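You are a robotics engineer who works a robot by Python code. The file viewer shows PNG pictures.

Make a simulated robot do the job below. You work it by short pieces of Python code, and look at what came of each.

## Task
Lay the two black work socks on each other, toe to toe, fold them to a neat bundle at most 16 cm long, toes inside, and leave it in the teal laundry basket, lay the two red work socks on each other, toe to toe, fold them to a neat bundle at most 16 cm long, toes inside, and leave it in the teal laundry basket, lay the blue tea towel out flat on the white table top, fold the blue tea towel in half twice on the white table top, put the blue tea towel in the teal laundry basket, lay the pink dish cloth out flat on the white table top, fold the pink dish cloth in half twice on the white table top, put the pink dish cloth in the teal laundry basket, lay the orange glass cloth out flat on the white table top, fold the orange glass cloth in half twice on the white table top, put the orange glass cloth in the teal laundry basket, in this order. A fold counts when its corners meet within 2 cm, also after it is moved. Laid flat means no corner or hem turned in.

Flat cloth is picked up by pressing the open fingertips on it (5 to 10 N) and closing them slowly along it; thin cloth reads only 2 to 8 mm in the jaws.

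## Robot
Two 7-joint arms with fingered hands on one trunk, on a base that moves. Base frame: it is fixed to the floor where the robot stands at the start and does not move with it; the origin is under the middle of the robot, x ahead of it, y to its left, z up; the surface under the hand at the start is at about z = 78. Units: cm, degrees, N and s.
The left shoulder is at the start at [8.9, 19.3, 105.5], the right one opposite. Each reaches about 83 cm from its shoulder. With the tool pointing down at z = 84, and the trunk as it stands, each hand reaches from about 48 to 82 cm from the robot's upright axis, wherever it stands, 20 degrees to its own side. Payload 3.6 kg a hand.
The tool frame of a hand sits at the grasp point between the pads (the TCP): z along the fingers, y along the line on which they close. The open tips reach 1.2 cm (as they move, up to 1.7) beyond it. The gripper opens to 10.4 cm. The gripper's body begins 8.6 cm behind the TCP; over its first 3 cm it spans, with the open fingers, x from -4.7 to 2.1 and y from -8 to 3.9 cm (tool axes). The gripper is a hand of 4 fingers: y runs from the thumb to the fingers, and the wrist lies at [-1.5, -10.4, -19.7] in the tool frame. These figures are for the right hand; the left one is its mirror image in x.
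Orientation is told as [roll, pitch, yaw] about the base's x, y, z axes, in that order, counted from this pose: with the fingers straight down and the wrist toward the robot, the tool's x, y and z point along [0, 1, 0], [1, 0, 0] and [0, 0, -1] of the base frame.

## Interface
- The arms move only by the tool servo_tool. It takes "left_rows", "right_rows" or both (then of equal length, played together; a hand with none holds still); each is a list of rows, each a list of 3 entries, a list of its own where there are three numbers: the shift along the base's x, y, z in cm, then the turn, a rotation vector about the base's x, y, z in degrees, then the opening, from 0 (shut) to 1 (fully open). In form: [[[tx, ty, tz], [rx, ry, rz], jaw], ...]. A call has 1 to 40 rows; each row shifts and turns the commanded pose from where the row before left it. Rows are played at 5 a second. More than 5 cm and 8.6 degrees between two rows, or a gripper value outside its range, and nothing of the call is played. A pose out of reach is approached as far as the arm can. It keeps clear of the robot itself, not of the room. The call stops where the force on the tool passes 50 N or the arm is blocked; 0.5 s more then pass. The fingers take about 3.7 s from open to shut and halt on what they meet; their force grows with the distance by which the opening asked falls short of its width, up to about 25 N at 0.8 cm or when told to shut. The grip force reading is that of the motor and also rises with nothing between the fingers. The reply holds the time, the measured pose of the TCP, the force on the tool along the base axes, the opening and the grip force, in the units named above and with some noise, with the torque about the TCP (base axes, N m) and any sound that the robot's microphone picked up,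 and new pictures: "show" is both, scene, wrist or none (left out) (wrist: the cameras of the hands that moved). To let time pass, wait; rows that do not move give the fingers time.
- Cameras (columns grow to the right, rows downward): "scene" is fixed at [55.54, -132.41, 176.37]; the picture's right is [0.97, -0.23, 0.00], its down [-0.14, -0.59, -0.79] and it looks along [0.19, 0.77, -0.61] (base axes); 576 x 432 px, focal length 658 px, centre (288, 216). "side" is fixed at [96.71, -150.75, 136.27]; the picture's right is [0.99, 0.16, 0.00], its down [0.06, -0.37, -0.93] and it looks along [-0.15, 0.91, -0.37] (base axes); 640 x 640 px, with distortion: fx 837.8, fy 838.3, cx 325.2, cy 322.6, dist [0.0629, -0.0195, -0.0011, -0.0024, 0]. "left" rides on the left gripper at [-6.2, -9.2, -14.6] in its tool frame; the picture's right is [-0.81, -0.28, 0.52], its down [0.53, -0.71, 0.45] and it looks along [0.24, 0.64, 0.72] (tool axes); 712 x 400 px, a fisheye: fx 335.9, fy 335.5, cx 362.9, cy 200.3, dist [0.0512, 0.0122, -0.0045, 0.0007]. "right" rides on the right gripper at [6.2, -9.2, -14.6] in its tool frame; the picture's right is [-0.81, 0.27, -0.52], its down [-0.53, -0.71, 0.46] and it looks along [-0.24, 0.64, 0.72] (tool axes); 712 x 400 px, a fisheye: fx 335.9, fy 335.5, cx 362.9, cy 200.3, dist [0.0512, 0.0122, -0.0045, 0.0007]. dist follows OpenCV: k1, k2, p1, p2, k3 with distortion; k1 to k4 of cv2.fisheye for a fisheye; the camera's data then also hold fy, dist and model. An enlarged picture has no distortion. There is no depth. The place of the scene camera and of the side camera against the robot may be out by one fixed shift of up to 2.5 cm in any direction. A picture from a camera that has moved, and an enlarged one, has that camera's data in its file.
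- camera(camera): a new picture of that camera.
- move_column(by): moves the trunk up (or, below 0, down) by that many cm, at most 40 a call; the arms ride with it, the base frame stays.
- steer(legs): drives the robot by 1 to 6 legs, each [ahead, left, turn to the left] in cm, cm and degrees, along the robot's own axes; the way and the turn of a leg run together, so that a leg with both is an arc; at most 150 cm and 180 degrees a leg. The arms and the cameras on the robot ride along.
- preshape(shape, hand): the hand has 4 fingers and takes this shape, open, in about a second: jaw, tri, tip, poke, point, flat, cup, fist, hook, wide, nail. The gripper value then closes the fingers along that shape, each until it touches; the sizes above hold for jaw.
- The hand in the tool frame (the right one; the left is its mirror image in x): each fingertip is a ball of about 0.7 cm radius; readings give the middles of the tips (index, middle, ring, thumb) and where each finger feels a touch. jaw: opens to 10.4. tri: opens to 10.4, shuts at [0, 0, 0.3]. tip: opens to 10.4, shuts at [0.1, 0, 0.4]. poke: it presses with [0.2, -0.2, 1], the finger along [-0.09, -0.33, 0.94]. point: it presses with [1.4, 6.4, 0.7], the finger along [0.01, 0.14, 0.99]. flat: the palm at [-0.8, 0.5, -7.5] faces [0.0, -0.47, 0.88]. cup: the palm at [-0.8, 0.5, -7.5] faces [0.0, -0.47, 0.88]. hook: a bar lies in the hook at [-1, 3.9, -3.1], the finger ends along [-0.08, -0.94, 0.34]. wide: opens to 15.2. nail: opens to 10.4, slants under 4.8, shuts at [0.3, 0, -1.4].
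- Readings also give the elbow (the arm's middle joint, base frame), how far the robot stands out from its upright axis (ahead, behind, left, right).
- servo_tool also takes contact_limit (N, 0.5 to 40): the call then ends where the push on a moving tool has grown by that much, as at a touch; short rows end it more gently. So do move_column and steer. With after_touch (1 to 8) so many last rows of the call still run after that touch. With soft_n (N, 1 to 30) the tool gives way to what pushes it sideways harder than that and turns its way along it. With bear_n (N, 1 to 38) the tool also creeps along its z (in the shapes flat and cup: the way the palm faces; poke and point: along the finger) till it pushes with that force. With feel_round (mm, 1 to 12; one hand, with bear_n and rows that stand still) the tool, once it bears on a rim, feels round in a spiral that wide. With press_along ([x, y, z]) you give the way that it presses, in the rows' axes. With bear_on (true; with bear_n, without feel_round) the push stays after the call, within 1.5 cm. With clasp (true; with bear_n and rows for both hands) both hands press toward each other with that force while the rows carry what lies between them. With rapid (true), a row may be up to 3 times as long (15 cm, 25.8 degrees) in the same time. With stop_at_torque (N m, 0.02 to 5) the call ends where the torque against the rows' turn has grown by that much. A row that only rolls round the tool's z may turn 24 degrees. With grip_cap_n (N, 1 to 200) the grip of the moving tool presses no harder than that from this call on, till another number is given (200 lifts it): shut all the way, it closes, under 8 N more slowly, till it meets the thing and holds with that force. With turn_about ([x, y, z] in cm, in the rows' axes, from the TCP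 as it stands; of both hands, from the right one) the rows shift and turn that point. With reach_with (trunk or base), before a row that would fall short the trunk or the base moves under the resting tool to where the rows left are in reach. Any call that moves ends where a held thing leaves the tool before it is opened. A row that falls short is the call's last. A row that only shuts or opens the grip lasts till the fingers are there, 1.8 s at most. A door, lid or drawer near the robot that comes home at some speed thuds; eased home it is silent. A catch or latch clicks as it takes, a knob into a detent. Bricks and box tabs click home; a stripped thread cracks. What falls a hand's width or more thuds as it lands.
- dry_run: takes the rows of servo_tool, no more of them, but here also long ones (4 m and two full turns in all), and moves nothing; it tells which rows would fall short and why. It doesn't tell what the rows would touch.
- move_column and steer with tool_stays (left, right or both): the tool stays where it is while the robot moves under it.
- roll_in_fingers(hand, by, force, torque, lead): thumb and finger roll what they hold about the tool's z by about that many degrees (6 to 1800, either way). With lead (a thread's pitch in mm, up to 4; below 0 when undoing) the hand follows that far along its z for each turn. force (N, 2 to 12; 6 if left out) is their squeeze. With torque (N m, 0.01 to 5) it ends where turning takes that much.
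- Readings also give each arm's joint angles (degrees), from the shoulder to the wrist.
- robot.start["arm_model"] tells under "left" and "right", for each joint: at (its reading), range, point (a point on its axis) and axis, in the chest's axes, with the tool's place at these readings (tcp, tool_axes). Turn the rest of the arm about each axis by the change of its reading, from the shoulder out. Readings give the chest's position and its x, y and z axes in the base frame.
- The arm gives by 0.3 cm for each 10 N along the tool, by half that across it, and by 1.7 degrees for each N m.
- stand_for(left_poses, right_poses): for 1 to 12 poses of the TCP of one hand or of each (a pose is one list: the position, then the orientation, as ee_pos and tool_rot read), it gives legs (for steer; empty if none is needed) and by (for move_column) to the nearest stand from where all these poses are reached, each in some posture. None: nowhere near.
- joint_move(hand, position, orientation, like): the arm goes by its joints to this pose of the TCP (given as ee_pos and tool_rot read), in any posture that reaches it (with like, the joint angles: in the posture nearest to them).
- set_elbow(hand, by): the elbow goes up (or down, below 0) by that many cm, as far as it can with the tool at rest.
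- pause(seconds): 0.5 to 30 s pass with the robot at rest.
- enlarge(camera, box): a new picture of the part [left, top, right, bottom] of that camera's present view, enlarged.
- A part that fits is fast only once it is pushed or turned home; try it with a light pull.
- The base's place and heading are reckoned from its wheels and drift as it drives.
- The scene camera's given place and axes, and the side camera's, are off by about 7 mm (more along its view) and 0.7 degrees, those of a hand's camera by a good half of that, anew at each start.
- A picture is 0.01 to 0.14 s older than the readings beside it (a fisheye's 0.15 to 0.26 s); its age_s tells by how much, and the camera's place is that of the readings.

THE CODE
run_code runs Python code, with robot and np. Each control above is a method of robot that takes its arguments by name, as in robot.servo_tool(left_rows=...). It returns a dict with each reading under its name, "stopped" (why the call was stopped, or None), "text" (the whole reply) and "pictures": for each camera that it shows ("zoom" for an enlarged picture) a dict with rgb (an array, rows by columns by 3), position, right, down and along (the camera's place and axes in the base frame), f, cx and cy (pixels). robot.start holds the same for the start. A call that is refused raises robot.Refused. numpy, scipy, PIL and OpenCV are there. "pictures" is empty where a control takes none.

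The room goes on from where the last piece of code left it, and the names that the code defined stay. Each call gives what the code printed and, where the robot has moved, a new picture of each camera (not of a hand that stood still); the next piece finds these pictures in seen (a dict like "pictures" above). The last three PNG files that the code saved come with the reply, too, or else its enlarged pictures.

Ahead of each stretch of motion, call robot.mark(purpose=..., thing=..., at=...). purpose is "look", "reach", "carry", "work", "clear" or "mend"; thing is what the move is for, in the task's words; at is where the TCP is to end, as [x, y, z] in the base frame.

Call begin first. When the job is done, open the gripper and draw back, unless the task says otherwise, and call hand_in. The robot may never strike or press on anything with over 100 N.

Request:
begin()

```text
The code runs in /workdir/runs/start0.
time_s: 0.0
left_ee_pos: [53.2, 9.94, 104.52]
left_tool_rot: [0.0, 0.0, 0.0]
left_ft_force: [0.0, 0.0, 0.0]
left_ft_torque: [0.0, 0.0, 0.0]
left_grip_width: 10.37
left_finger_force: 0.1
left_shape: jaw
left_fingertips: [[-0.65, 5.79, 0.26], [1.11, 5.95, 0.43], [2.77, 6.01, -0.12], [-0.02, -5.9, 0.21]]
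left_joint angles: [141.8, 39.2, -74.8, 109.5, 76.0, -97.1, 67.3]
left_elbow: [33.6, 36.8, 113.8]
right_ee_pos: [42.72, -32.39, 111.74]
right_tool_rot: [-0.2, 0.0, 0.2]
right_ft_force: [0.0, 0.0, 0.0]
right_ft_torque: [0.0, 0.0, 0.0]
right_grip_width: 10.37
right_finger_force: 0.1
right_shape: jaw
right_fingertips: [[0.61, 5.81, 0.26], [-1.1, 5.9, 0.4], [-2.8, 5.87, -0.07], [0.06, -5.9, 0.17]]
right_joint angles: [46.1, 116.3, 23.9, 113.5, 110.1, -76.9, 32.2]
right_elbow: [8.7, -46.7, 120.6]
trunk travel left (down, up): [-28.4, 25.2]
robot x, y, heading: [0.17, 0.08, 0.2]
stands out: [61.0, 29.0, 44.0, 54.0]
chest position: [7.3, 0.0, 106.69]
chest axes: [[0.8187, 0.0, -0.5743], [0.0, 1.0, 0.0], [0.5743, 0.0, 0.8187]]
at 0 s; pictures: scene, right, left, side
```

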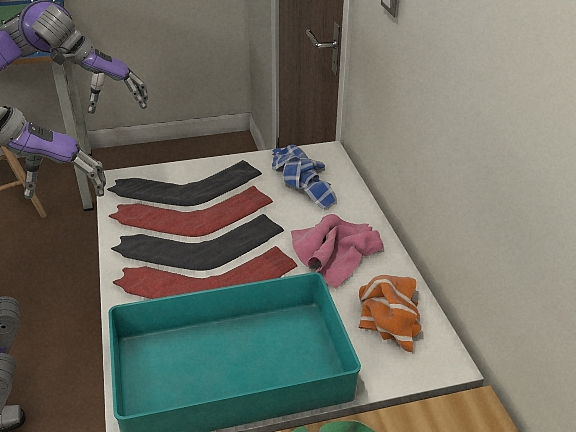

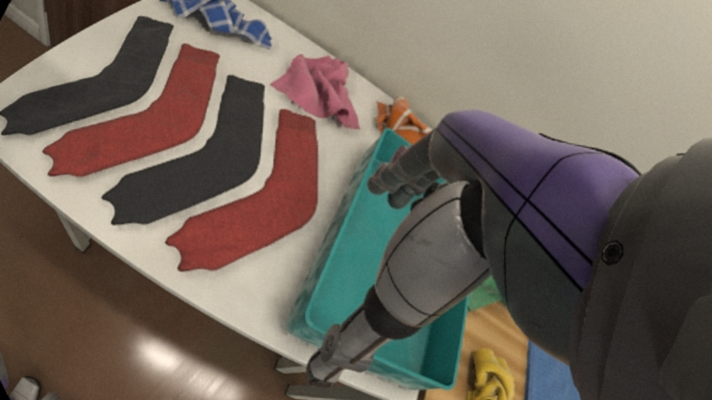

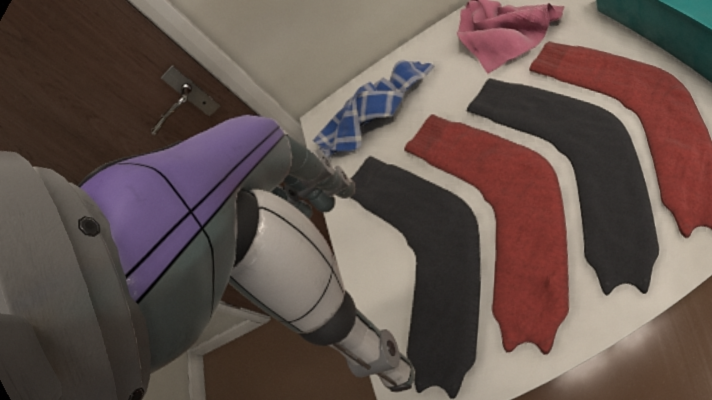

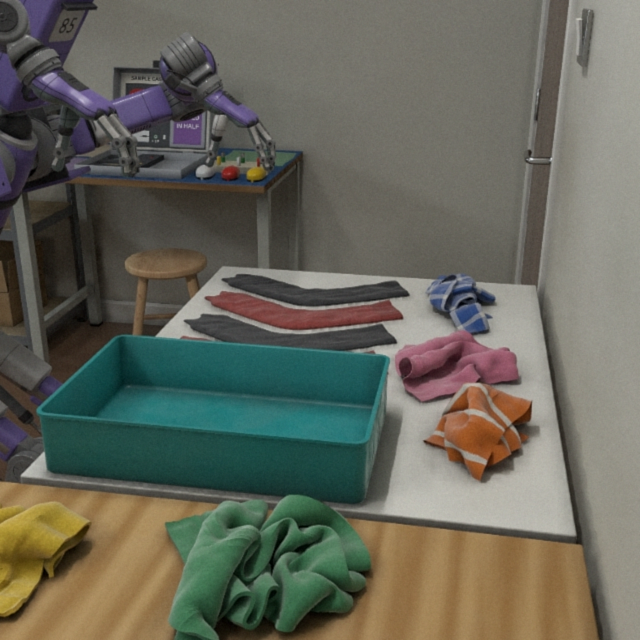

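```python
import numpy as np, cv2, time
from PIL import Image
s=robot.start
print(s.keys())
for k,p in s['pictures'].items():
    print(k,{a:(b if a!='rgb' else b.shape) for a,b in p.items()})
print(s['arm_model'])
r=robot.enlarge(camera='scene',box=[90,130,330,310])
print({a:(b if a!='rgb' else b.shape) for a,b in r['pictures']['zoom'].items()})
r2=robot.enlarge(camera='scene',box=[250,130,490,370])
r3=robot.enlarge(camera='side',box=[160,240,560,500])
```

```text
dict_keys(['stopped', 'text', 'time_s', 'left_ee_pos', 'left_tool_rot', 'left_ft_force', 'left_ft_torque', 'left_grip_width', 'left_finger_force', 'left_shape', 'left_fingertips', 'left_joint angles', 'left_elbow', 'right_ee_pos', 'right_tool_rot', 'right_ft_force', 'right_ft_torque', 'right_grip_width', 'right_finger_force', 'right_shape', 'right_fingertips', 'right_joint angles', 'right_elbow', 'trunk travel left (down, up)', 'robot x, y, heading', 'stands out', 'chest position', 'chest axes', 'pictures', 'arm_model'])
scene {'position': array([  55.54, -132.41,  176.37]), 'right': array([ 0.9722, -0.2342,  0.    ]), 'down': array([-0.143 , -0.5938, -0.7918]), 'along': array([ 0.1854,  0.7698, -0.6107]), 'f': 657.5, 'cx': 288.0, 'cy': 216.0, 'age_s': 0.086, 'rgb': (432, 576, 3)}
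right {'position': array([ 33.57, -26.21, 126.38]), 'right': array([ 0.2766, -0.8072,  0.5215]), 'down': array([-0.7119, -0.5365, -0.453 ]), 'along': array([ 0.6455, -0.246 , -0.723 ]), 'f': 335.9, 'cx': 362.9, 'cy': 200.3, 'fy': 335.5, 'dist': array([ 0.0512,  0.0122, -0.0045,  0.0007]), 'model': 'fisheye', 'age_s': 0.207, 'rgb': (400, 712, 3)}
left {'position': array([ 43.95,   3.73, 119.15]), 'right': array([-0.2758, -0.8108, -0.5163]), 'down': array([-0.7127,  0.5329, -0.4561]), 'along': array([ 0.645 ,  0.2422, -0.7249]), 'f': 335.9, 'cx': 362.9, 'cy': 200.3, 'fy': 335.5, 'dist': array([ 0.0512,  0.0122, -0.0045,  0.0007]), 'model': 'fisheye', 'age_s': 0.162, 'rgb': (400, 712, 3)}
side {'position': array([  96.71, -150.75,  136.27]), 'right': array([0.9863, 0.1648, 0.    ]), 'down': array([ 0.0617, -0.3693, -0.9272]), 'along': array([-0.1528,  0.9146, -0.3745]), 'f': 837.8, 'cx': 325.2, 'cy': 322.6, 'fy': 838.3, 'dist': array([ 0.0629, -0.0195, -0.0011, -0.0024,  0.    ]), 'model': 'radial', 'age_s': 0.084, 'rgb': (640, 640, 3)}
{'left': {'at': [141.81, 39.19, -74.75, 109.49, 75.97, -97.1, 67.32], 'range': [[-66.0, 170.0], [-23.0, 147.0], [-147.0, 147.0], [2.0, 144.0], [-164.0, 164.0], [-115.0, 115.0], [-172.0, 172.0]], 'point': [[2.0, 12.46, 0.0], [2.0, 19.26, 0.0], [6.49, 25.18, 5.7], [17.45, 36.8, 20.88], [18.94, 29.37, 26.88], [18.95, 11.43, 34.75], [24.18, 11.43, 33.05]], 'axis': [[0.0, -1.0, 0.0], [-0.7859, 0.0, 0.6183], [-0.4792, -0.6319, -0.6091], [0.861, -0.2038, -0.4659], [-0.0006, 0.9157, -0.4018], [-0.2847, -0.3853, -0.8778], [-0.9512, -0.0002, 0.3086]], 'slides': [False, False, False, False, False, False, False], 'tcp': [38.82, 9.94, 24.59], 'tool_axes': [[-0.0001, 1.0, 0.0003], [0.8189, -0.0001, 0.5739], [0.5739, 0.0003, -0.8189]]}, 'right': {'at': [46.06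, 116.27, 23.93, 113.53, 110.09, -76.95, 32.22], 'range': [[-66.0, 170.0], [-23.0, 147.0], [-147.0, 147.0], [2.0, 144.0], [-164.0, 164.0], [-115.0, 115.0], [-172.0, 172.0]], 'point': [[2.0, -12.46, 0.0], [2.0, -19.26, 0.0], [-0.98, -27.66, 2.87], [-6.86, -46.72, 12.24], [-2.96, -44.09, 20.68], [6.22, -33.85, 34.63], [11.45, -33.86, 32.93]], 'axis': [[0.0, -1.0, 0.0], [-0.694, 0.0, -0.72], [-0.3186, -0.8968, 0.3071], [-0.8717, 0.4045, 0.2767], [0.4686, 0.5226, 0.7122], [0.1647, -0.8438, 0.5108], [0.9513, -0.0009, -0.3082]], 'slides': [False, False, False, False, False, False, False], 'tcp': [26.1, -32.39, 24.47], 'tool_axes': [[-0.0004, 1.0, -0.0043], [0.8186, 0.0029, 0.5743], [0.5743, -0.0033, -0.8186]]}}
{'position': array([  55.54, -132.41,  176.37]), 'right': array([ 0.9722, -0.2342,  0.    ]), 'down': array([-0.143 , -0.5938, -0.7918]), 'along': array([ 0.1854,  0.7698, -0.6107]), 'f': 1578.1, 'cx': 475.2, 'cy': 206.4, 'age_s': 0.086, 'rgb': (432, 576, 3)}
at 0 s; pictures: 002_zoom.png, 003_zoom.png, 004_zoom.png
```

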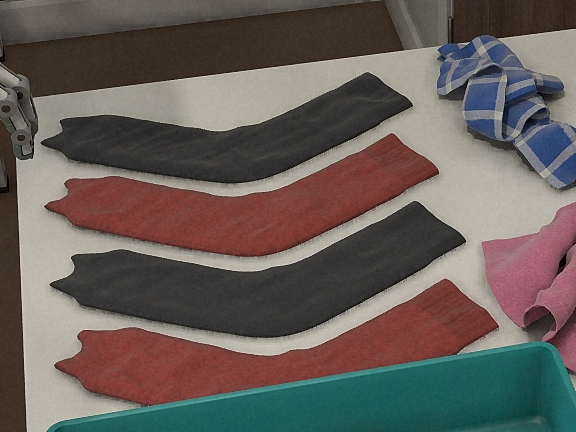

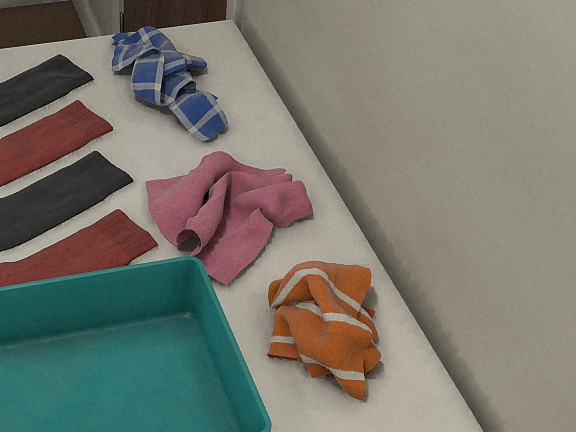

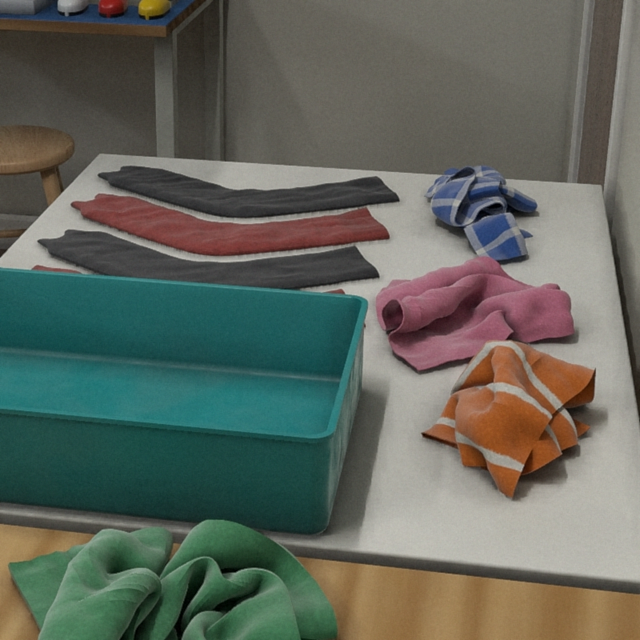

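```python
def proj(p, X):
    X=np.asarray(X,float); sh=X.shape[:-1]
    d=X.reshape(-1,3)-np.asarray(p['position'])
    x=d@np.asarray(p['right']); y=d@np.asarray(p['down']); z=d@np.asarray(p['along'])
    f=p['f']; fy=p.get('fy',f); m=p.get('model')
    if m=='fisheye':
        r=np.hypot(x,y); th=np.arctan2(r,z); k=p['dist']
        td=th*(1+k[0]*th**2+k[1]*th**4+k[2]*th**6+k[3]*th**8)
        sc=td/np.maximum(r,1e-9); u=x*sc; v=y*sc
        bad=th>1.45
    else:
        u=x/z; v=y/z; bad=z<=0
        if m=='radial':
            k1,k2,p1,p2,k3=p['dist']; r2=u*u+v*v; g=1+k1*r2+k2*r2**2+k3*r2**3
            bad=bad|(r2>1)
            u,v=u*g+2*p1*u*v+p2*(r2+2*u*u), v*g+p1*(r2+2*v*v)+2*p2*u*v
    out=np.stack([u*f+p['cx'],v*fy+p['cy']],-1); out[bad]=-1e4
    return out.reshape(sh+(2,))
def ray(p,uv):
    u=(uv[0]-p['cx'])/p['f']; v=(uv[1]-p['cy'])/p.get('fy',p['f']); m=p.get('model')
    if m=='fisheye':
        td=np.hypot(u,v); th=td; k=p['dist']
        for _ in range(30): th=td/(1+k[0]*th**2+k[1]*th**4+k[2]*th**6+k[3]*th**8)
        s_=np.sin(th)/max(td,1e-9); d=np.array([u*s_,v*s_,np.cos(th)])
    else:
        if m=='radial':
            q=cv2.undistortPoints(np.array([[[u,v]]],float),np.eye(3),np.asarray(p['dist'],float)); u,v=q[0,0]
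        d=np.array([u,v,1.])
    w=d[0]*np.asarray(p['right'])+d[1]*np.asarray(p['down'])+d[2]*np.asarray(p['along'])
    return np.asarray(p['position'],float), w/np.linalg.norm(w)
def hit(p,uv,z=78.):
    o,d=ray(p,uv); return o+d*(z-o[2])/d[2]
def tri(*obs):
    A=np.zeros((3,3)); b=np.zeros(3); R=[]
    for p,uv in obs:
        o,d=ray(p,uv); M=np.eye(3)-np.outer(d,d); A+=M; b+=M@o; R.append((o,M))
    X=np.linalg.solve(A,b)
    return X.round(2),[round(float(np.linalg.norm(M@(X-o))),2) for o,M in R]
def ortho(p,x0=35,x1=125,y0=-70,y1=45,z=78.,s=8,grid=10,gam=0.8):
    # picture: up = +x, left = +y
    xs=x1-(np.arange(int((x1-x0)*s))+.5)/s; ys=y1-(np.arange(int((y1-y0)*s))+.5)/s
    Xg,Yg=np.meshgrid(xs,ys,indexing='ij')
    uv=proj(p,np.stack([Xg,Yg,np.full_like(Xg,z)],-1)).astype(np.float32)
    im=cv2.remap(np.ascontiguousarray(p['rgb']),uv[...,0]-.5,uv[...,1]-.5,cv2.INTER_CUBIC)
    im=(255*(im/255.)**gam).astype(np.uint8)
    if grid:
        ov=im.copy()
        for x in range(int(np.ceil(x0/grid))*grid,int(x1)+1,grid):
            r=int((x1-x)*s); cv2.line(ov,(0,r),(im.shape[1],r),(255,255,0),1)
        for y in range(int(np.ceil(y0/grid))*grid,int(y1)+1,grid):
            c=int((y1-y)*s); cv2.line(ov,(c,0),(c,im.shape[0]),(255,255,0),1)
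        im=cv2.addWeighted(im,.65,ov,.35,0)
        for x in range(int(np.ceil(x0/grid))*grid,int(x1)+1,grid):
            cv2.putText(im,str(x),(2,int((x1-x)*s)-2),0,.42,(0,255,255),1)
        for y in range(int(np.ceil(y0/grid))*grid,int(y1)+1,grid):
            cv2.putText(im,str(y),(int((y1-y)*s)+2,12),0,.42,(0,255,255),1)
    return im
def save(im,name): Image.fromarray(im).save(name+'.png')
P0=robot.start['pictures']
save(ortho(P0['scene']),'o_scene'); save(ortho(P0['left']),'o_left'); save(ortho(P0['right']),'o_right')
```

```text
at 0 s; pictures: o_scene.png, o_left.png, o_right.png
```

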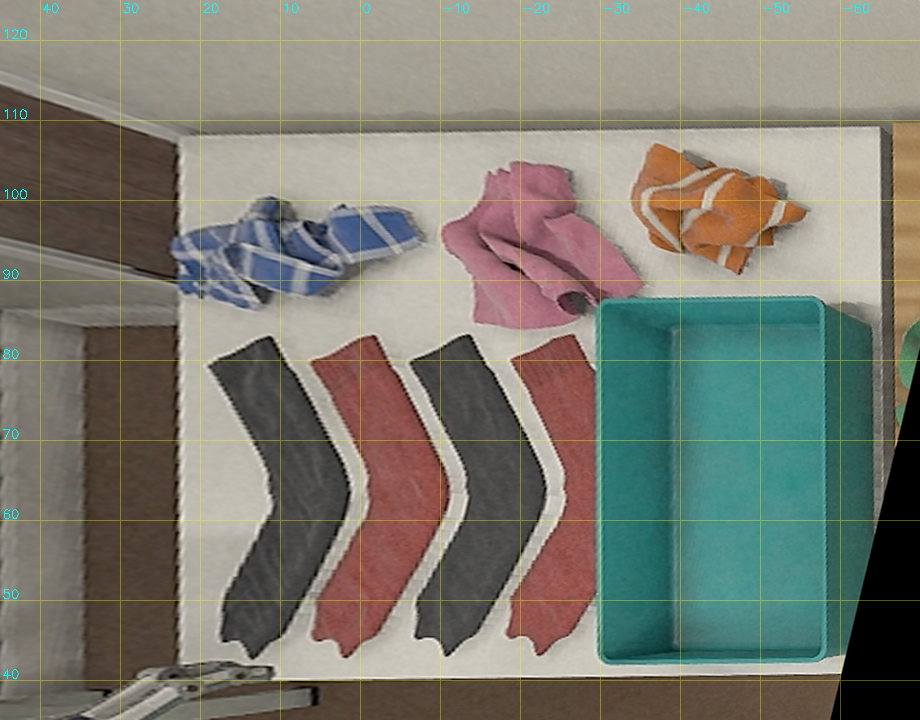

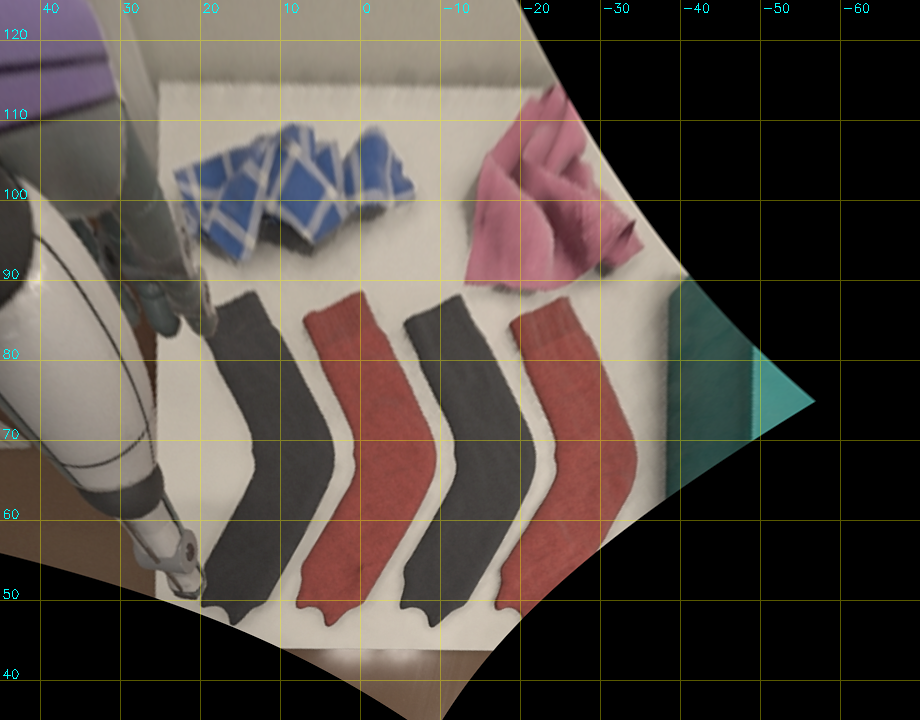

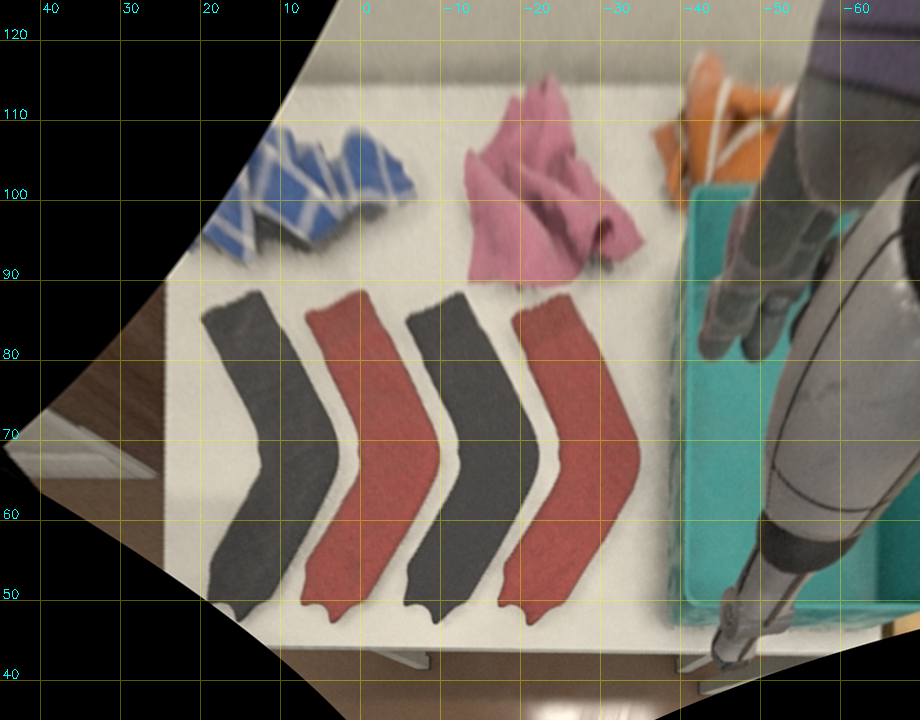

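```python
def zoom(cam,box):
    return robot.enlarge(camera=cam,box=[float(b) for b in box])['pictures']['zoom']
Z={}
Z['L']=zoom('left',[330,20,712,400]); Z['R']=zoom('right',[0,0,400,300])
for k in Z: print(k,{a:(b if a!='rgb' else b.shape) for a,b in Z[k].items()})
Z['S']=zoom('scene',[90,130,330,310])
save(ortho(Z['L'],40,95,-40,28,s=14,grid=5),'a'); save(ortho(Z['R'],40,95,-40,28,s=14,grid=5),'b'); save(ortho(Z['S'],40,95,-40,28,s=14,grid=5),'c')
```

```text
L {'position': array([ 43.95,   3.73, 119.15]), 'right': array([-0.2758, -0.8108, -0.5163]), 'down': array([-0.7127,  0.5329, -0.4561]), 'along': array([ 0.645 ,  0.2422, -0.7249]), 'f': 376.0, 'cx': 44.7, 'cy': 331.9, 'age_s': 0.162, 'rgb': (712, 712, 3)}
R {'position': array([ 33.57, -26.21, 126.38]), 'right': array([ 0.2766, -0.8072,  0.5215]), 'down': array([-0.7119, -0.5365, -0.453 ]), 'along': array([ 0.6455, -0.246 , -0.723 ]), 'f': 273.0, 'cx': 585.3, 'cy': 585.3, 'age_s': 0.207, 'rgb': (712, 712, 3)}
at 0 s; pictures: a.png, b.png, c.png
```

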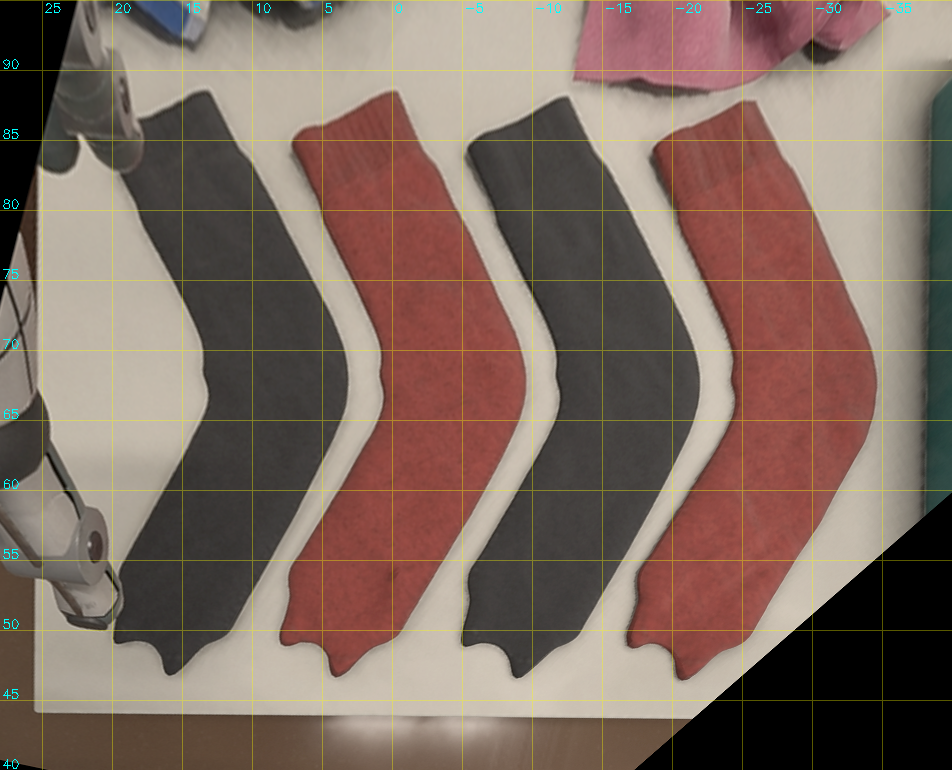

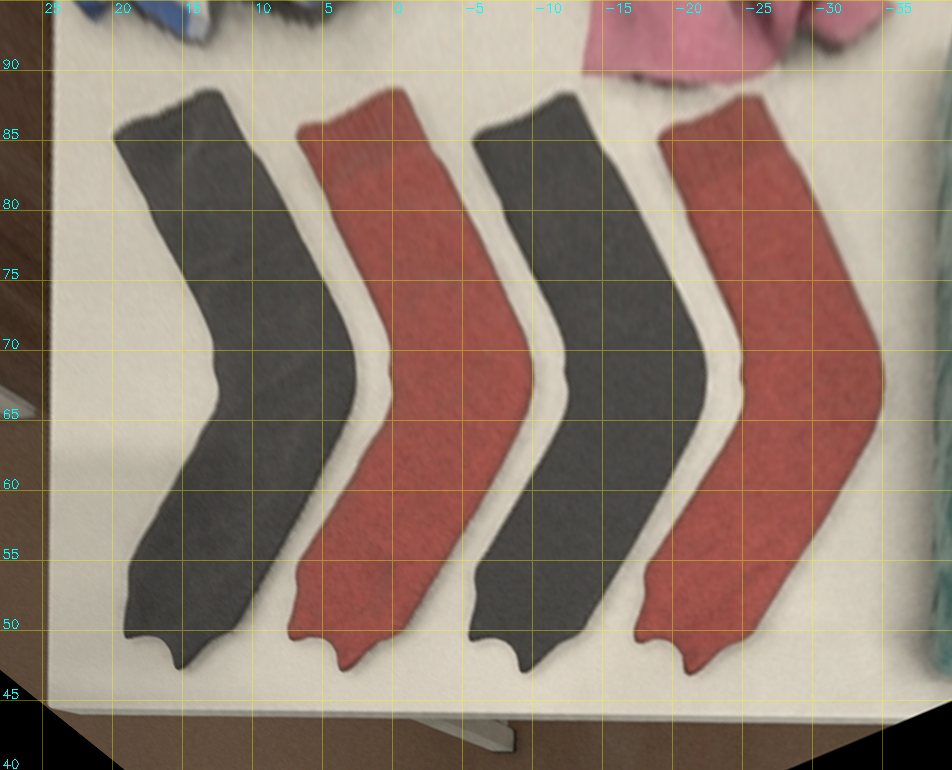

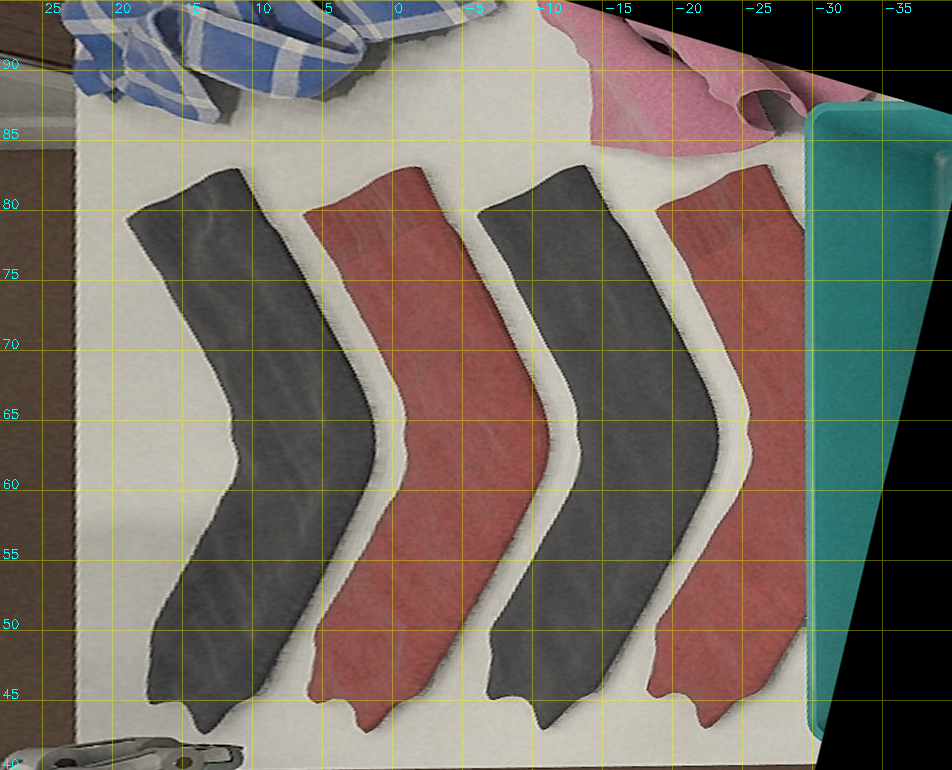

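```python
from scipy.spatial.transform import Rotation as Rot
R0=np.array([[0,1,0],[1,0,0],[0,0,-1.]]).T
def Rtool(rpy): return Rot.from_euler('xyz',rpy,degrees=True).as_matrix()@R0
def tips(st,h): return np.array(st[h+'_ee_pos'])+np.array(st[h+'_fingertips'])@Rtool(st[h+'_tool_rot']).T
st=robot.start
def draw(p,pts,col=(0,255,0),up=1):
    im=np.ascontiguousarray(p['rgb']).copy()
    if up!=1: im=cv2.resize(im,None,fx=up,fy=up,interpolation=cv2.INTER_CUBIC)
    for i,uv in enumerate(proj(p,np.array(pts))):
        c=(int(round(uv[0]*up)),int(round(uv[1]*up))); cv2.circle(im,c,3,col,1); cv2.putText(im,str(i),(c[0]+4,c[1]-4),0,.4,col,1)
    return im
T0=np.vstack([tips(st,'left'),tips(st,'right')]); print(T0.round(1))
Z['Sh']=zoom('scene',[0,60,200,210]); Z['Dh']=zoom('side',[40,40,300,200])
save(draw(Z['Sh'],T0,up=2),'a'); save(draw(Z['Dh'],T0,up=2),'b')
Z['Dt']=zoom('side',[0,240,640,560]); 
print(Z['Dh']['rgb'].shape)
save(cv2.resize(P0['scene']['rgb'],None,fx=2,fy=2,interpolation=cv2.INTER_CUBIC),'c')
```

```text
[[ 59.    9.3 104.3]
 [ 59.2  11.  104.1]
 [ 59.2  12.7 104.6]
 [ 47.3   9.9 104.3]
 [ 48.5 -31.8 111.5]
 [ 48.6 -33.5 111.3]
 [ 48.6 -35.2 111.8]
 [ 36.8 -32.4 111.6]]
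(640, 640, 3)
at 0 s; pictures: a.png, b.png, c.png
```

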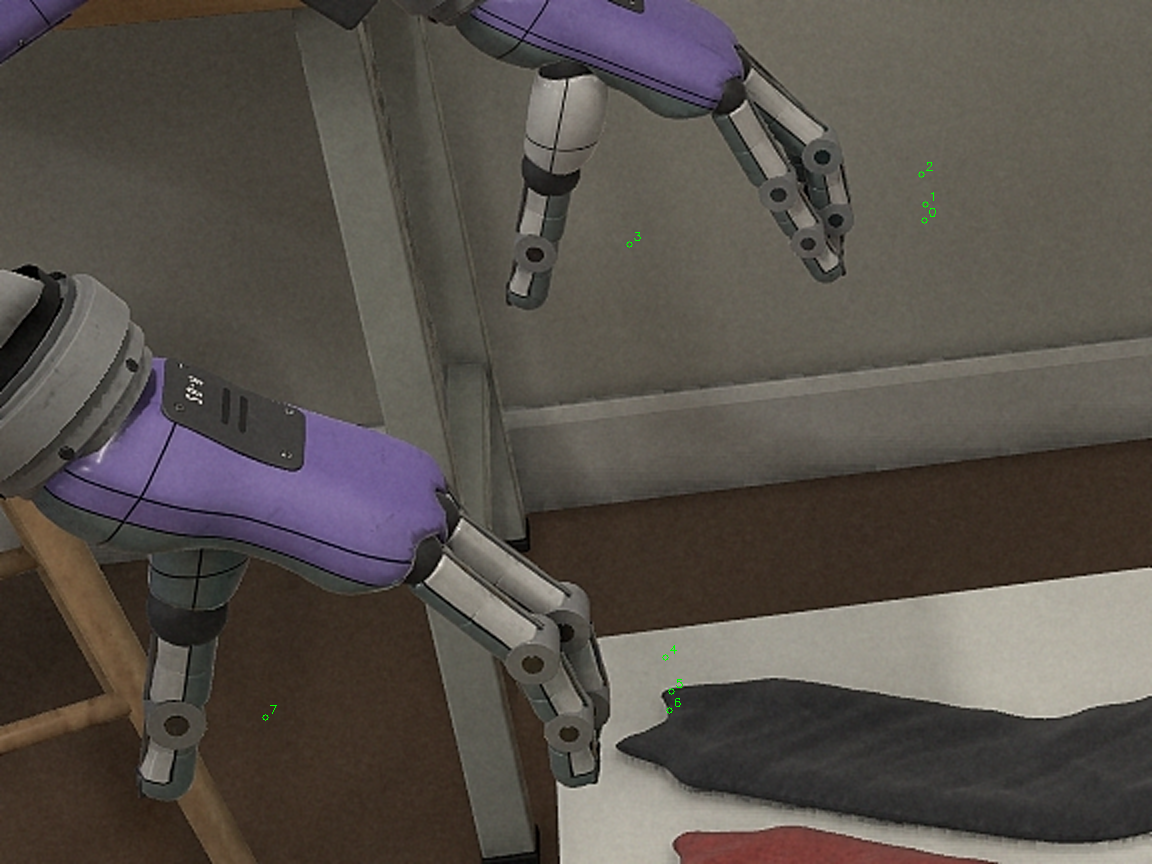

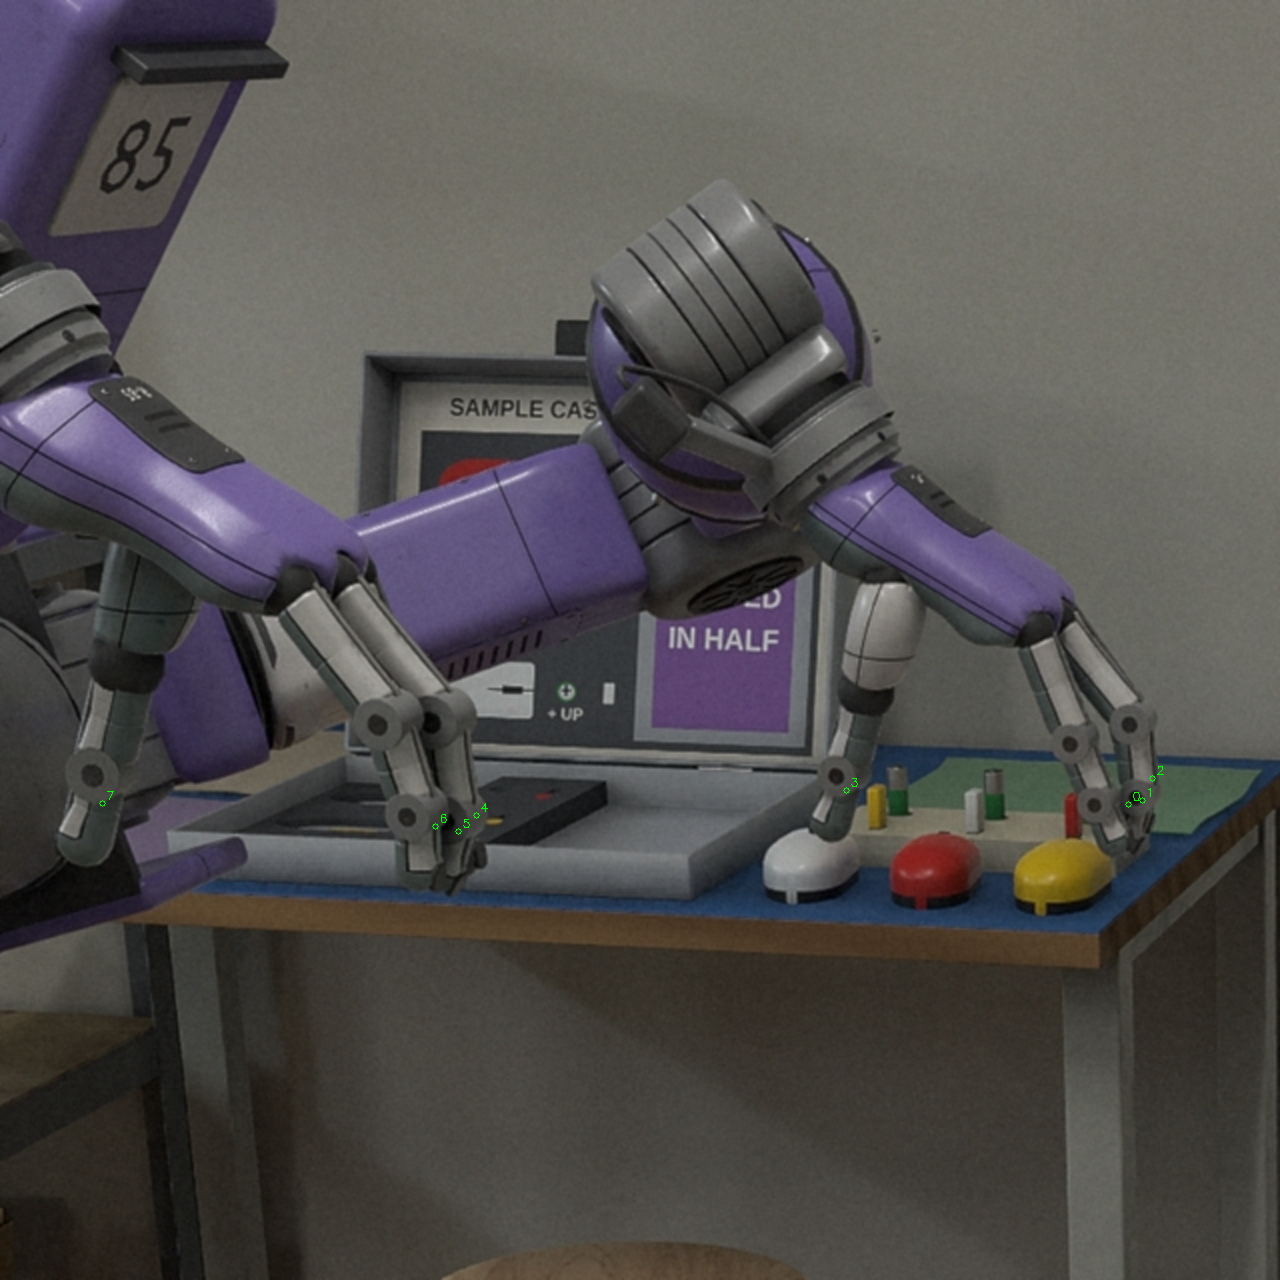

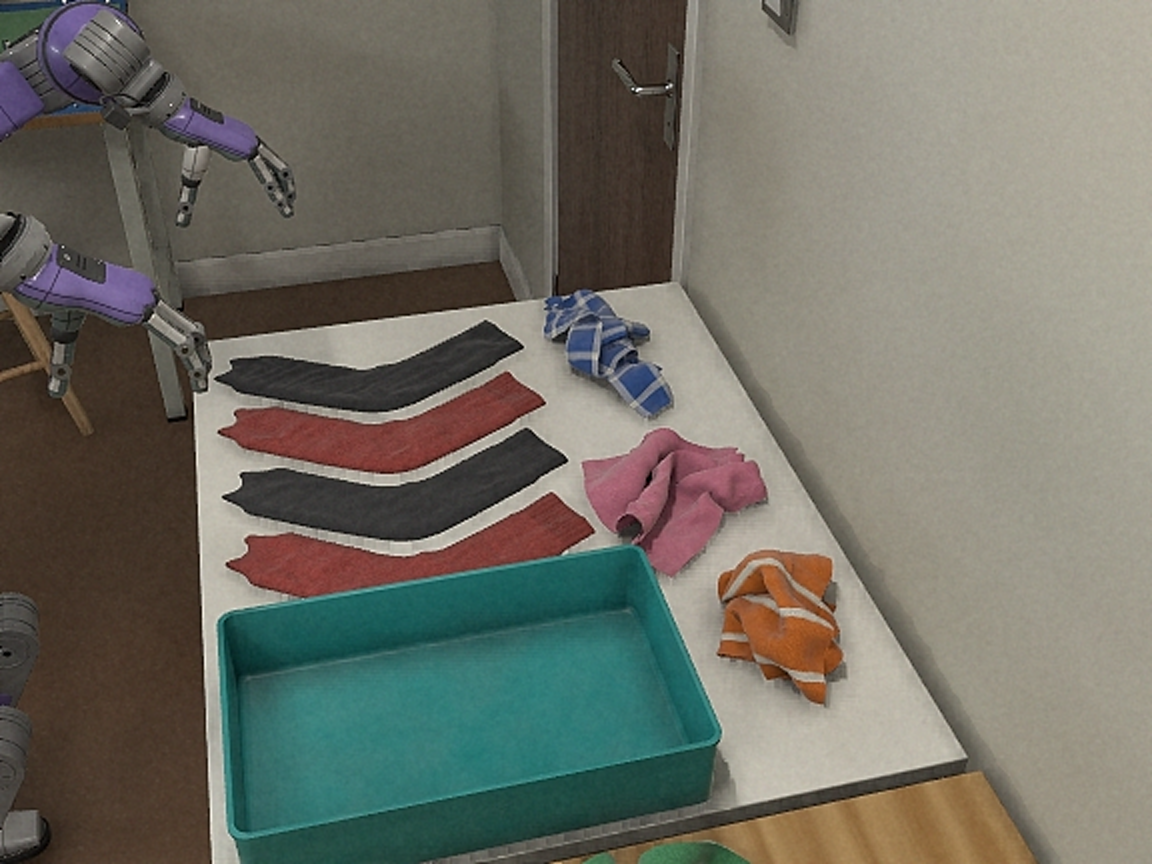

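```python
from scipy.optimize import least_squares
def o2uv(p,c,r,x1=95,y1=28,s=14): return proj(p,np.array([x1-r/s,y1-c/s,78.]))
Lp=[(170,675),(336,677),(517,678),(682,680),(115,642),(282,643),(464,642),(630,647),(208,91),(397,91),(567,97),(754,101),None,(294,142),(468,148),(654,149)]
Rp=[(179,669),(344,671),(525,672),(690,675),(125,637),(289,638),(470,638),(636,640),(217,90),(402,89),(573,94),(760,95),(114,135),(297,131),(473,136),(659,134)]
Sp=[(204,734),(367,732),(543,729),(706,728),(149,702),(309,698),(488,695),(648,692),(237,169),(419,167),(585,166),(767,165),(127,218),(304,214),(478,214),(656,209)]
Dp=[(99,174),(71,204),(38,241),None,(126,167),(100,196),(68,231),None,(398,200),(388,238),(378,277),None,(378,177),(366,208),(354,246),None]
Zd=r3['pictures']['zoom']
obs=[]; X0=[]; zc=[]
for i in range(16):
    X0.append([95-Rp[i][1]/14,28-Rp[i][0]/14,78.5]); zc.append('s')
    for nm,pp,zz in (('left',Lp,Z['L']),('right',Rp,Z['R']),('scene',Sp,Z['S'])):
        if pp[i]: obs.append((i,nm,zz,o2uv(zz,*pp[i]),.25))
    if Dp[i]: obs.append((i,'side',Zd,np.array(Dp[i],float),.3))
def addp(X,kind,*os):
    X0.append(X); zc.append(kind)
    for nm,p,uv,sg in os: obs.append((len(X0)-1,nm,p,np.array(uv,float),sg))
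addp([44,25,78],'t',('left',Z['L'],o2uv(Z['L'],35,711),.2),('right',Z['R'],o2uv(Z['R'],48,707),.2),('side',Zd,(100,154),.3))
addp([114,25,78],'t',('left',P0['left'],o2uv(P0['left'],159,82,125,45,8),.5),('scene',P0['scene'],(339,140.5),.3),('side',Zd,(601,185),.3))
addp([114,-66,78],'t',('scene',P0['scene'],(484,378.5),.3),('side',P0['side'],(577,533),.3))
for X,a,b in (([47,-38,90],(221,615),(119,337)),([92,-38,90],(641,546),(388,355)),([92,-66,90],(720,740),(368,444)),([47,-66,90],(231,837),(38,410))):
    addp(X,'b',('scene',P0['scene'],np.array(a)/2,.4),('side',P0['side'],b,.4))
for i,a,b in ((3,(527,290),(831,817)),(7,(166,775),(86,838)),(6,(574,765),(420,866)),(0,(826,264),(1113,832))):
    addp(list(T0[i]),'k',('scene',Z['Sh'],np.array(a)/2,.25),('side',Z['Dh'],np.array(b)/2,.25))
X0=np.array(X0,float); cams=['scene','side','left','right']
def fix(p,c):
    q=dict(p); R=Rot.from_rotvec(np.radians(c[3:6])).as_matrix()
    q['position']=np.array(p['position'])+c[:3]
    for k in ('right','down','along'): q[k]=R@np.array(p[k])
    return q
def res(v):
    C=v[:24].reshape(4,6); sh=v[24:27]; zt,zs,zb=v[27:30]; X=v[30:].reshape(-1,3); out=[]
    for i,nm,p,uv,sg in obs:
        o,d=ray(fix(p,C[cams.index(nm)]),uv); e=X[i]-o; out+=list((e-d*(e@d))/sg)
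    for k in (0,1): out+=list((C[k,:3]-sh)/.7)+list(C[k,3:]/.7)
    for k in (2,3): out+=list(C[k,:3]/.3)+list(C[k,3:]/.35)
    out+=list(sh/1.5)+[(zt-78)/1,(zs-zt-.4)/.3]
    for i,k in enumerate(zc):
        if k=='s': out.append((X[i,2]-zs)/.2)
        if k=='t': out.append((X[i,2]-zt)/.05)
        if k=='b': out.append((X[i,2]-zb)/.1)
        if k=='k': out+=list((X[i]-X0[i])/.15)
    return np.array(out)
v0=np.r_[np.zeros(27),78,78.5,90,X0.ravel()]
sol=least_squares(res,v0,loss='soft_l1'); v=sol.x
CAL=dict(zip(cams,v[:24].reshape(4,6))); print({k:c.round(2) for k,c in CAL.items()}, v[24:30].round(2)); XB=v[30:].reshape(-1,3); print(XB.round(1)); print(np.sqrt(np.mean(res(v)**2)))
```

```text
{'scene': array([ 0.73, -0.38,  1.7 , -0.02, -0.22, -1.26]), 'side': array([ 0.95, -0.3 ,  1.04,  0.14, -0.08,  0.12]), 'left': array([ 0.16, -0.13, -0.18, -0.19,  0.23, -0.07]), 'right': array([ 0.02,  0.22, -0.16,  0.25,  0.38,  0.06])} [ 0.76 -0.31  1.23 77.77 78.22 86.9 ]
[[ 46.8  15.4  78.2]
 [ 46.6   3.7  78.2]
 [ 46.6  -9.2  78.2]
 [ 46.4 -20.9  78.2]
 [ 49.2  19.4  78.1]
 [ 49.1   7.6  78.2]
 [ 49.1  -5.3  78.2]
 [ 48.9 -17.   78.2]
 [ 87.7  12.6  78.2]
 [ 87.6  -0.7  78.2]
 [ 87.4 -12.7  78.1]
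 [ 87.2 -25.9  78.2]
 [ 84.3  19.9  78.3]
 [ 84.1   6.7  78.6]
 [ 83.9  -5.6  78.4]
 [ 84.  -18.7  78.4]
 [ 44.2  25.2  77.8]
 [113.8  24.4  77.8]
 [113.  -65.   77.8]
 [ 46.4 -38.   86.9]
 [ 88.2 -38.5  86.9]
 [ 88.  -64.2  86.9]
 [ 46.  -63.3  86.9]
 [ 47.3   9.9 104.3]
 [ 36.8 -32.4 111.6]
 [ 48.6 -35.2 111.8]
 [ 59.    9.3 104.3]]
0.3479912439665648
at 0 s; pictures: none, as the robot has not moved
```

```python
ZT=77.8
# hand camera corrections in the camera's own axes
HC={}
for h in ('left','right'):
    p=P0[h]; B=np.array([p['right'],p['down'],p['along']]); HC[h]=(B@CAL[h][:3],B@CAL[h][3:])
def cal(p,cam):
    if cam in('scene','side'): return fix(p,CAL[cam])
    B=np.array([p['right'],p['down'],p['along']]).T
    return fix(p,np.r_[B@HC[cam][0],B@HC[cam][1]])
def cam(c): return cal(robot.camera(camera=c)['pictures'][c],c)
def zoom(c,box): return cal(robot.enlarge(camera=c,box=[float(b) for b in box])['pictures']['zoom'],c)
SZ={'scene':(576,432),'side':(640,640),'left':(712,400),'right':(712,400)}
def zoomat(c,X,rad,p=None):
    p=p or cam(c); X=np.array(X,float)
    pts=X+rad*np.array([[1,0,0],[-1,0,0],[0,1,0],[0,-1,0],[.7,.7,0],[.7,-.7,0],[-.7,.7,0],[-.7,-.7,0],[0,0,.4]])
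    uv=proj(p,pts); W,H=SZ[c]
    l,t=np.maximum(uv.min(0),0); r_,b=np.minimum(uv.max(0),[W,H])
    return zoom(c,[l,t,r_,b])
AM=robot.start['arm_model']
def fk(h,q):
    m=AM[h]; R=np.eye(3); t=np.zeros(3); pts=[]; axs=[]
    for i in range(7):
        a=np.array(m['axis'][i]); a=a/np.linalg.norm(a); p=np.array(m['point'][i])
        pts.append(R@p+t); axs.append(R@a)
        Ri=Rot.from_rotvec(a*np.radians(q[i]-m['at'][i])).as_matrix()
        t=R@(p-Ri@p)+t; R=R@Ri
    return R@np.array(m['tcp'])+t, R@np.array(m['tool_axes']).T, np.array(pts), np.array(axs)
def ik(h,pos,rpy,chest,q0,w=0.02):
    cp,cR=chest; pt=cR.T@(np.array(pos)-cp); Rt=cR.T@(Rtool(rpy) if np.ndim(rpy)==1 else rpy); rg=np.array(AM[h]['range'])
    def f(q):
        p,R,_,_=fk(h,q); return np.r_[p-pt,Rot.from_matrix(R@Rt.T).as_rotvec()*30,(q-q0)*w*.05]
    q0=np.array(q0,float); s_=least_squares(f,np.clip(q0,rg[:,0]+2.1,rg[:,1]-2.1),bounds=(rg[:,0]+2,rg[:,1]-2))
    p,R,pts,_=fk(h,s_.x)
    return s_.x.round(0),round(float(np.linalg.norm(s_.fun[:6])),2),(pts@cR.T+cp).round(0)
def chest_of(st): return np.array(st['chest position']),np.array(st['chest axes']).T
print(hit(cal(P0['scene'],'scene'),(22,418),8), hit(cal(P0['scene'],'scene'),(22,418),15))
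Lp_=[[53,-10.5,78.8,0,0,-25],[53,14.5,78.8,0,0,-25],[53,2,92,0,0,-25]]
Rp_=[[82.5,-10.7,78.8,0,0,24],[82.5,14.5,78.8,0,0,24],[82.5,2,92,0,0,24]]
print(robot.stand_for(left_poses=Lp_,right_poses=Rp_)['text'])
print(robot.stand_for(left_poses=Lp_+[[80,13,82,0,0,24]],right_poses=Rp_)['text'])
print(robot.stand_for(left_poses=[[100,10,80,0,0,0]],right_poses=[[100,-20,80,0,0,0]])['text'])
for h,PP in (('left',Lp_),('right',Rp_)):
    for P in PP: 
        q,e,pts=ik(h,P[:3],P[3:],chest_of(st),st[h+'_joint angles']); print(h,P,q,e,pts[3])
save(zoom('side',[0,0,200,500])['rgb'],'a'); save(zoom('scene',[0,240,200,432])['rgb'],'b')
```

```text
[9.82734044 3.84862987 8.        ] [11.73877441 -1.77548524 15.        ]
legs: [[15.0, 7.5, 0.0], [0.0, 0.0, 15.0]]
by: 0.0
legs: [[22.5, 15.0, 0.0]]
by: 10.0
legs: [[37.5, -7.5, 0.0]]
by: 0.0
left [53, -10.5, 78.8, 0, 0, -25] [116.  14. -93. 100.  47. -71.  68.] 0.0 [ 40.  24. 101.]
left [53, 14.5, 78.8, 0, 0, -25] [114.  57. -90. 118.  55. -56.  45.] 0.0 [ 28.  44. 102.]
left [53, 2, 92, 0, 0, -25] [127.  36. -81. 114.  66. -77.  55.] 0.0 [ 36.  35. 107.]
right [82.5, -10.7, 78.8, 0, 0, 24] [-63. 145.  90.  67.  75. -37.  14.] 11.37 [ 36. -35. 102.]
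right [82.5, 14.5, 78.8, 0, 0, 24] [-64. 145.  88.  89.  52. -34.  48.] 25.33 [ 36. -35. 101.]
right [82.5, 2, 92, 0, 0, 24] [-52. 145.  90.  80.  72. -42.  30.] 16.94 [ 36. -35. 107.]
at 0 s; pictures: scene, side, a.png, b.png
```

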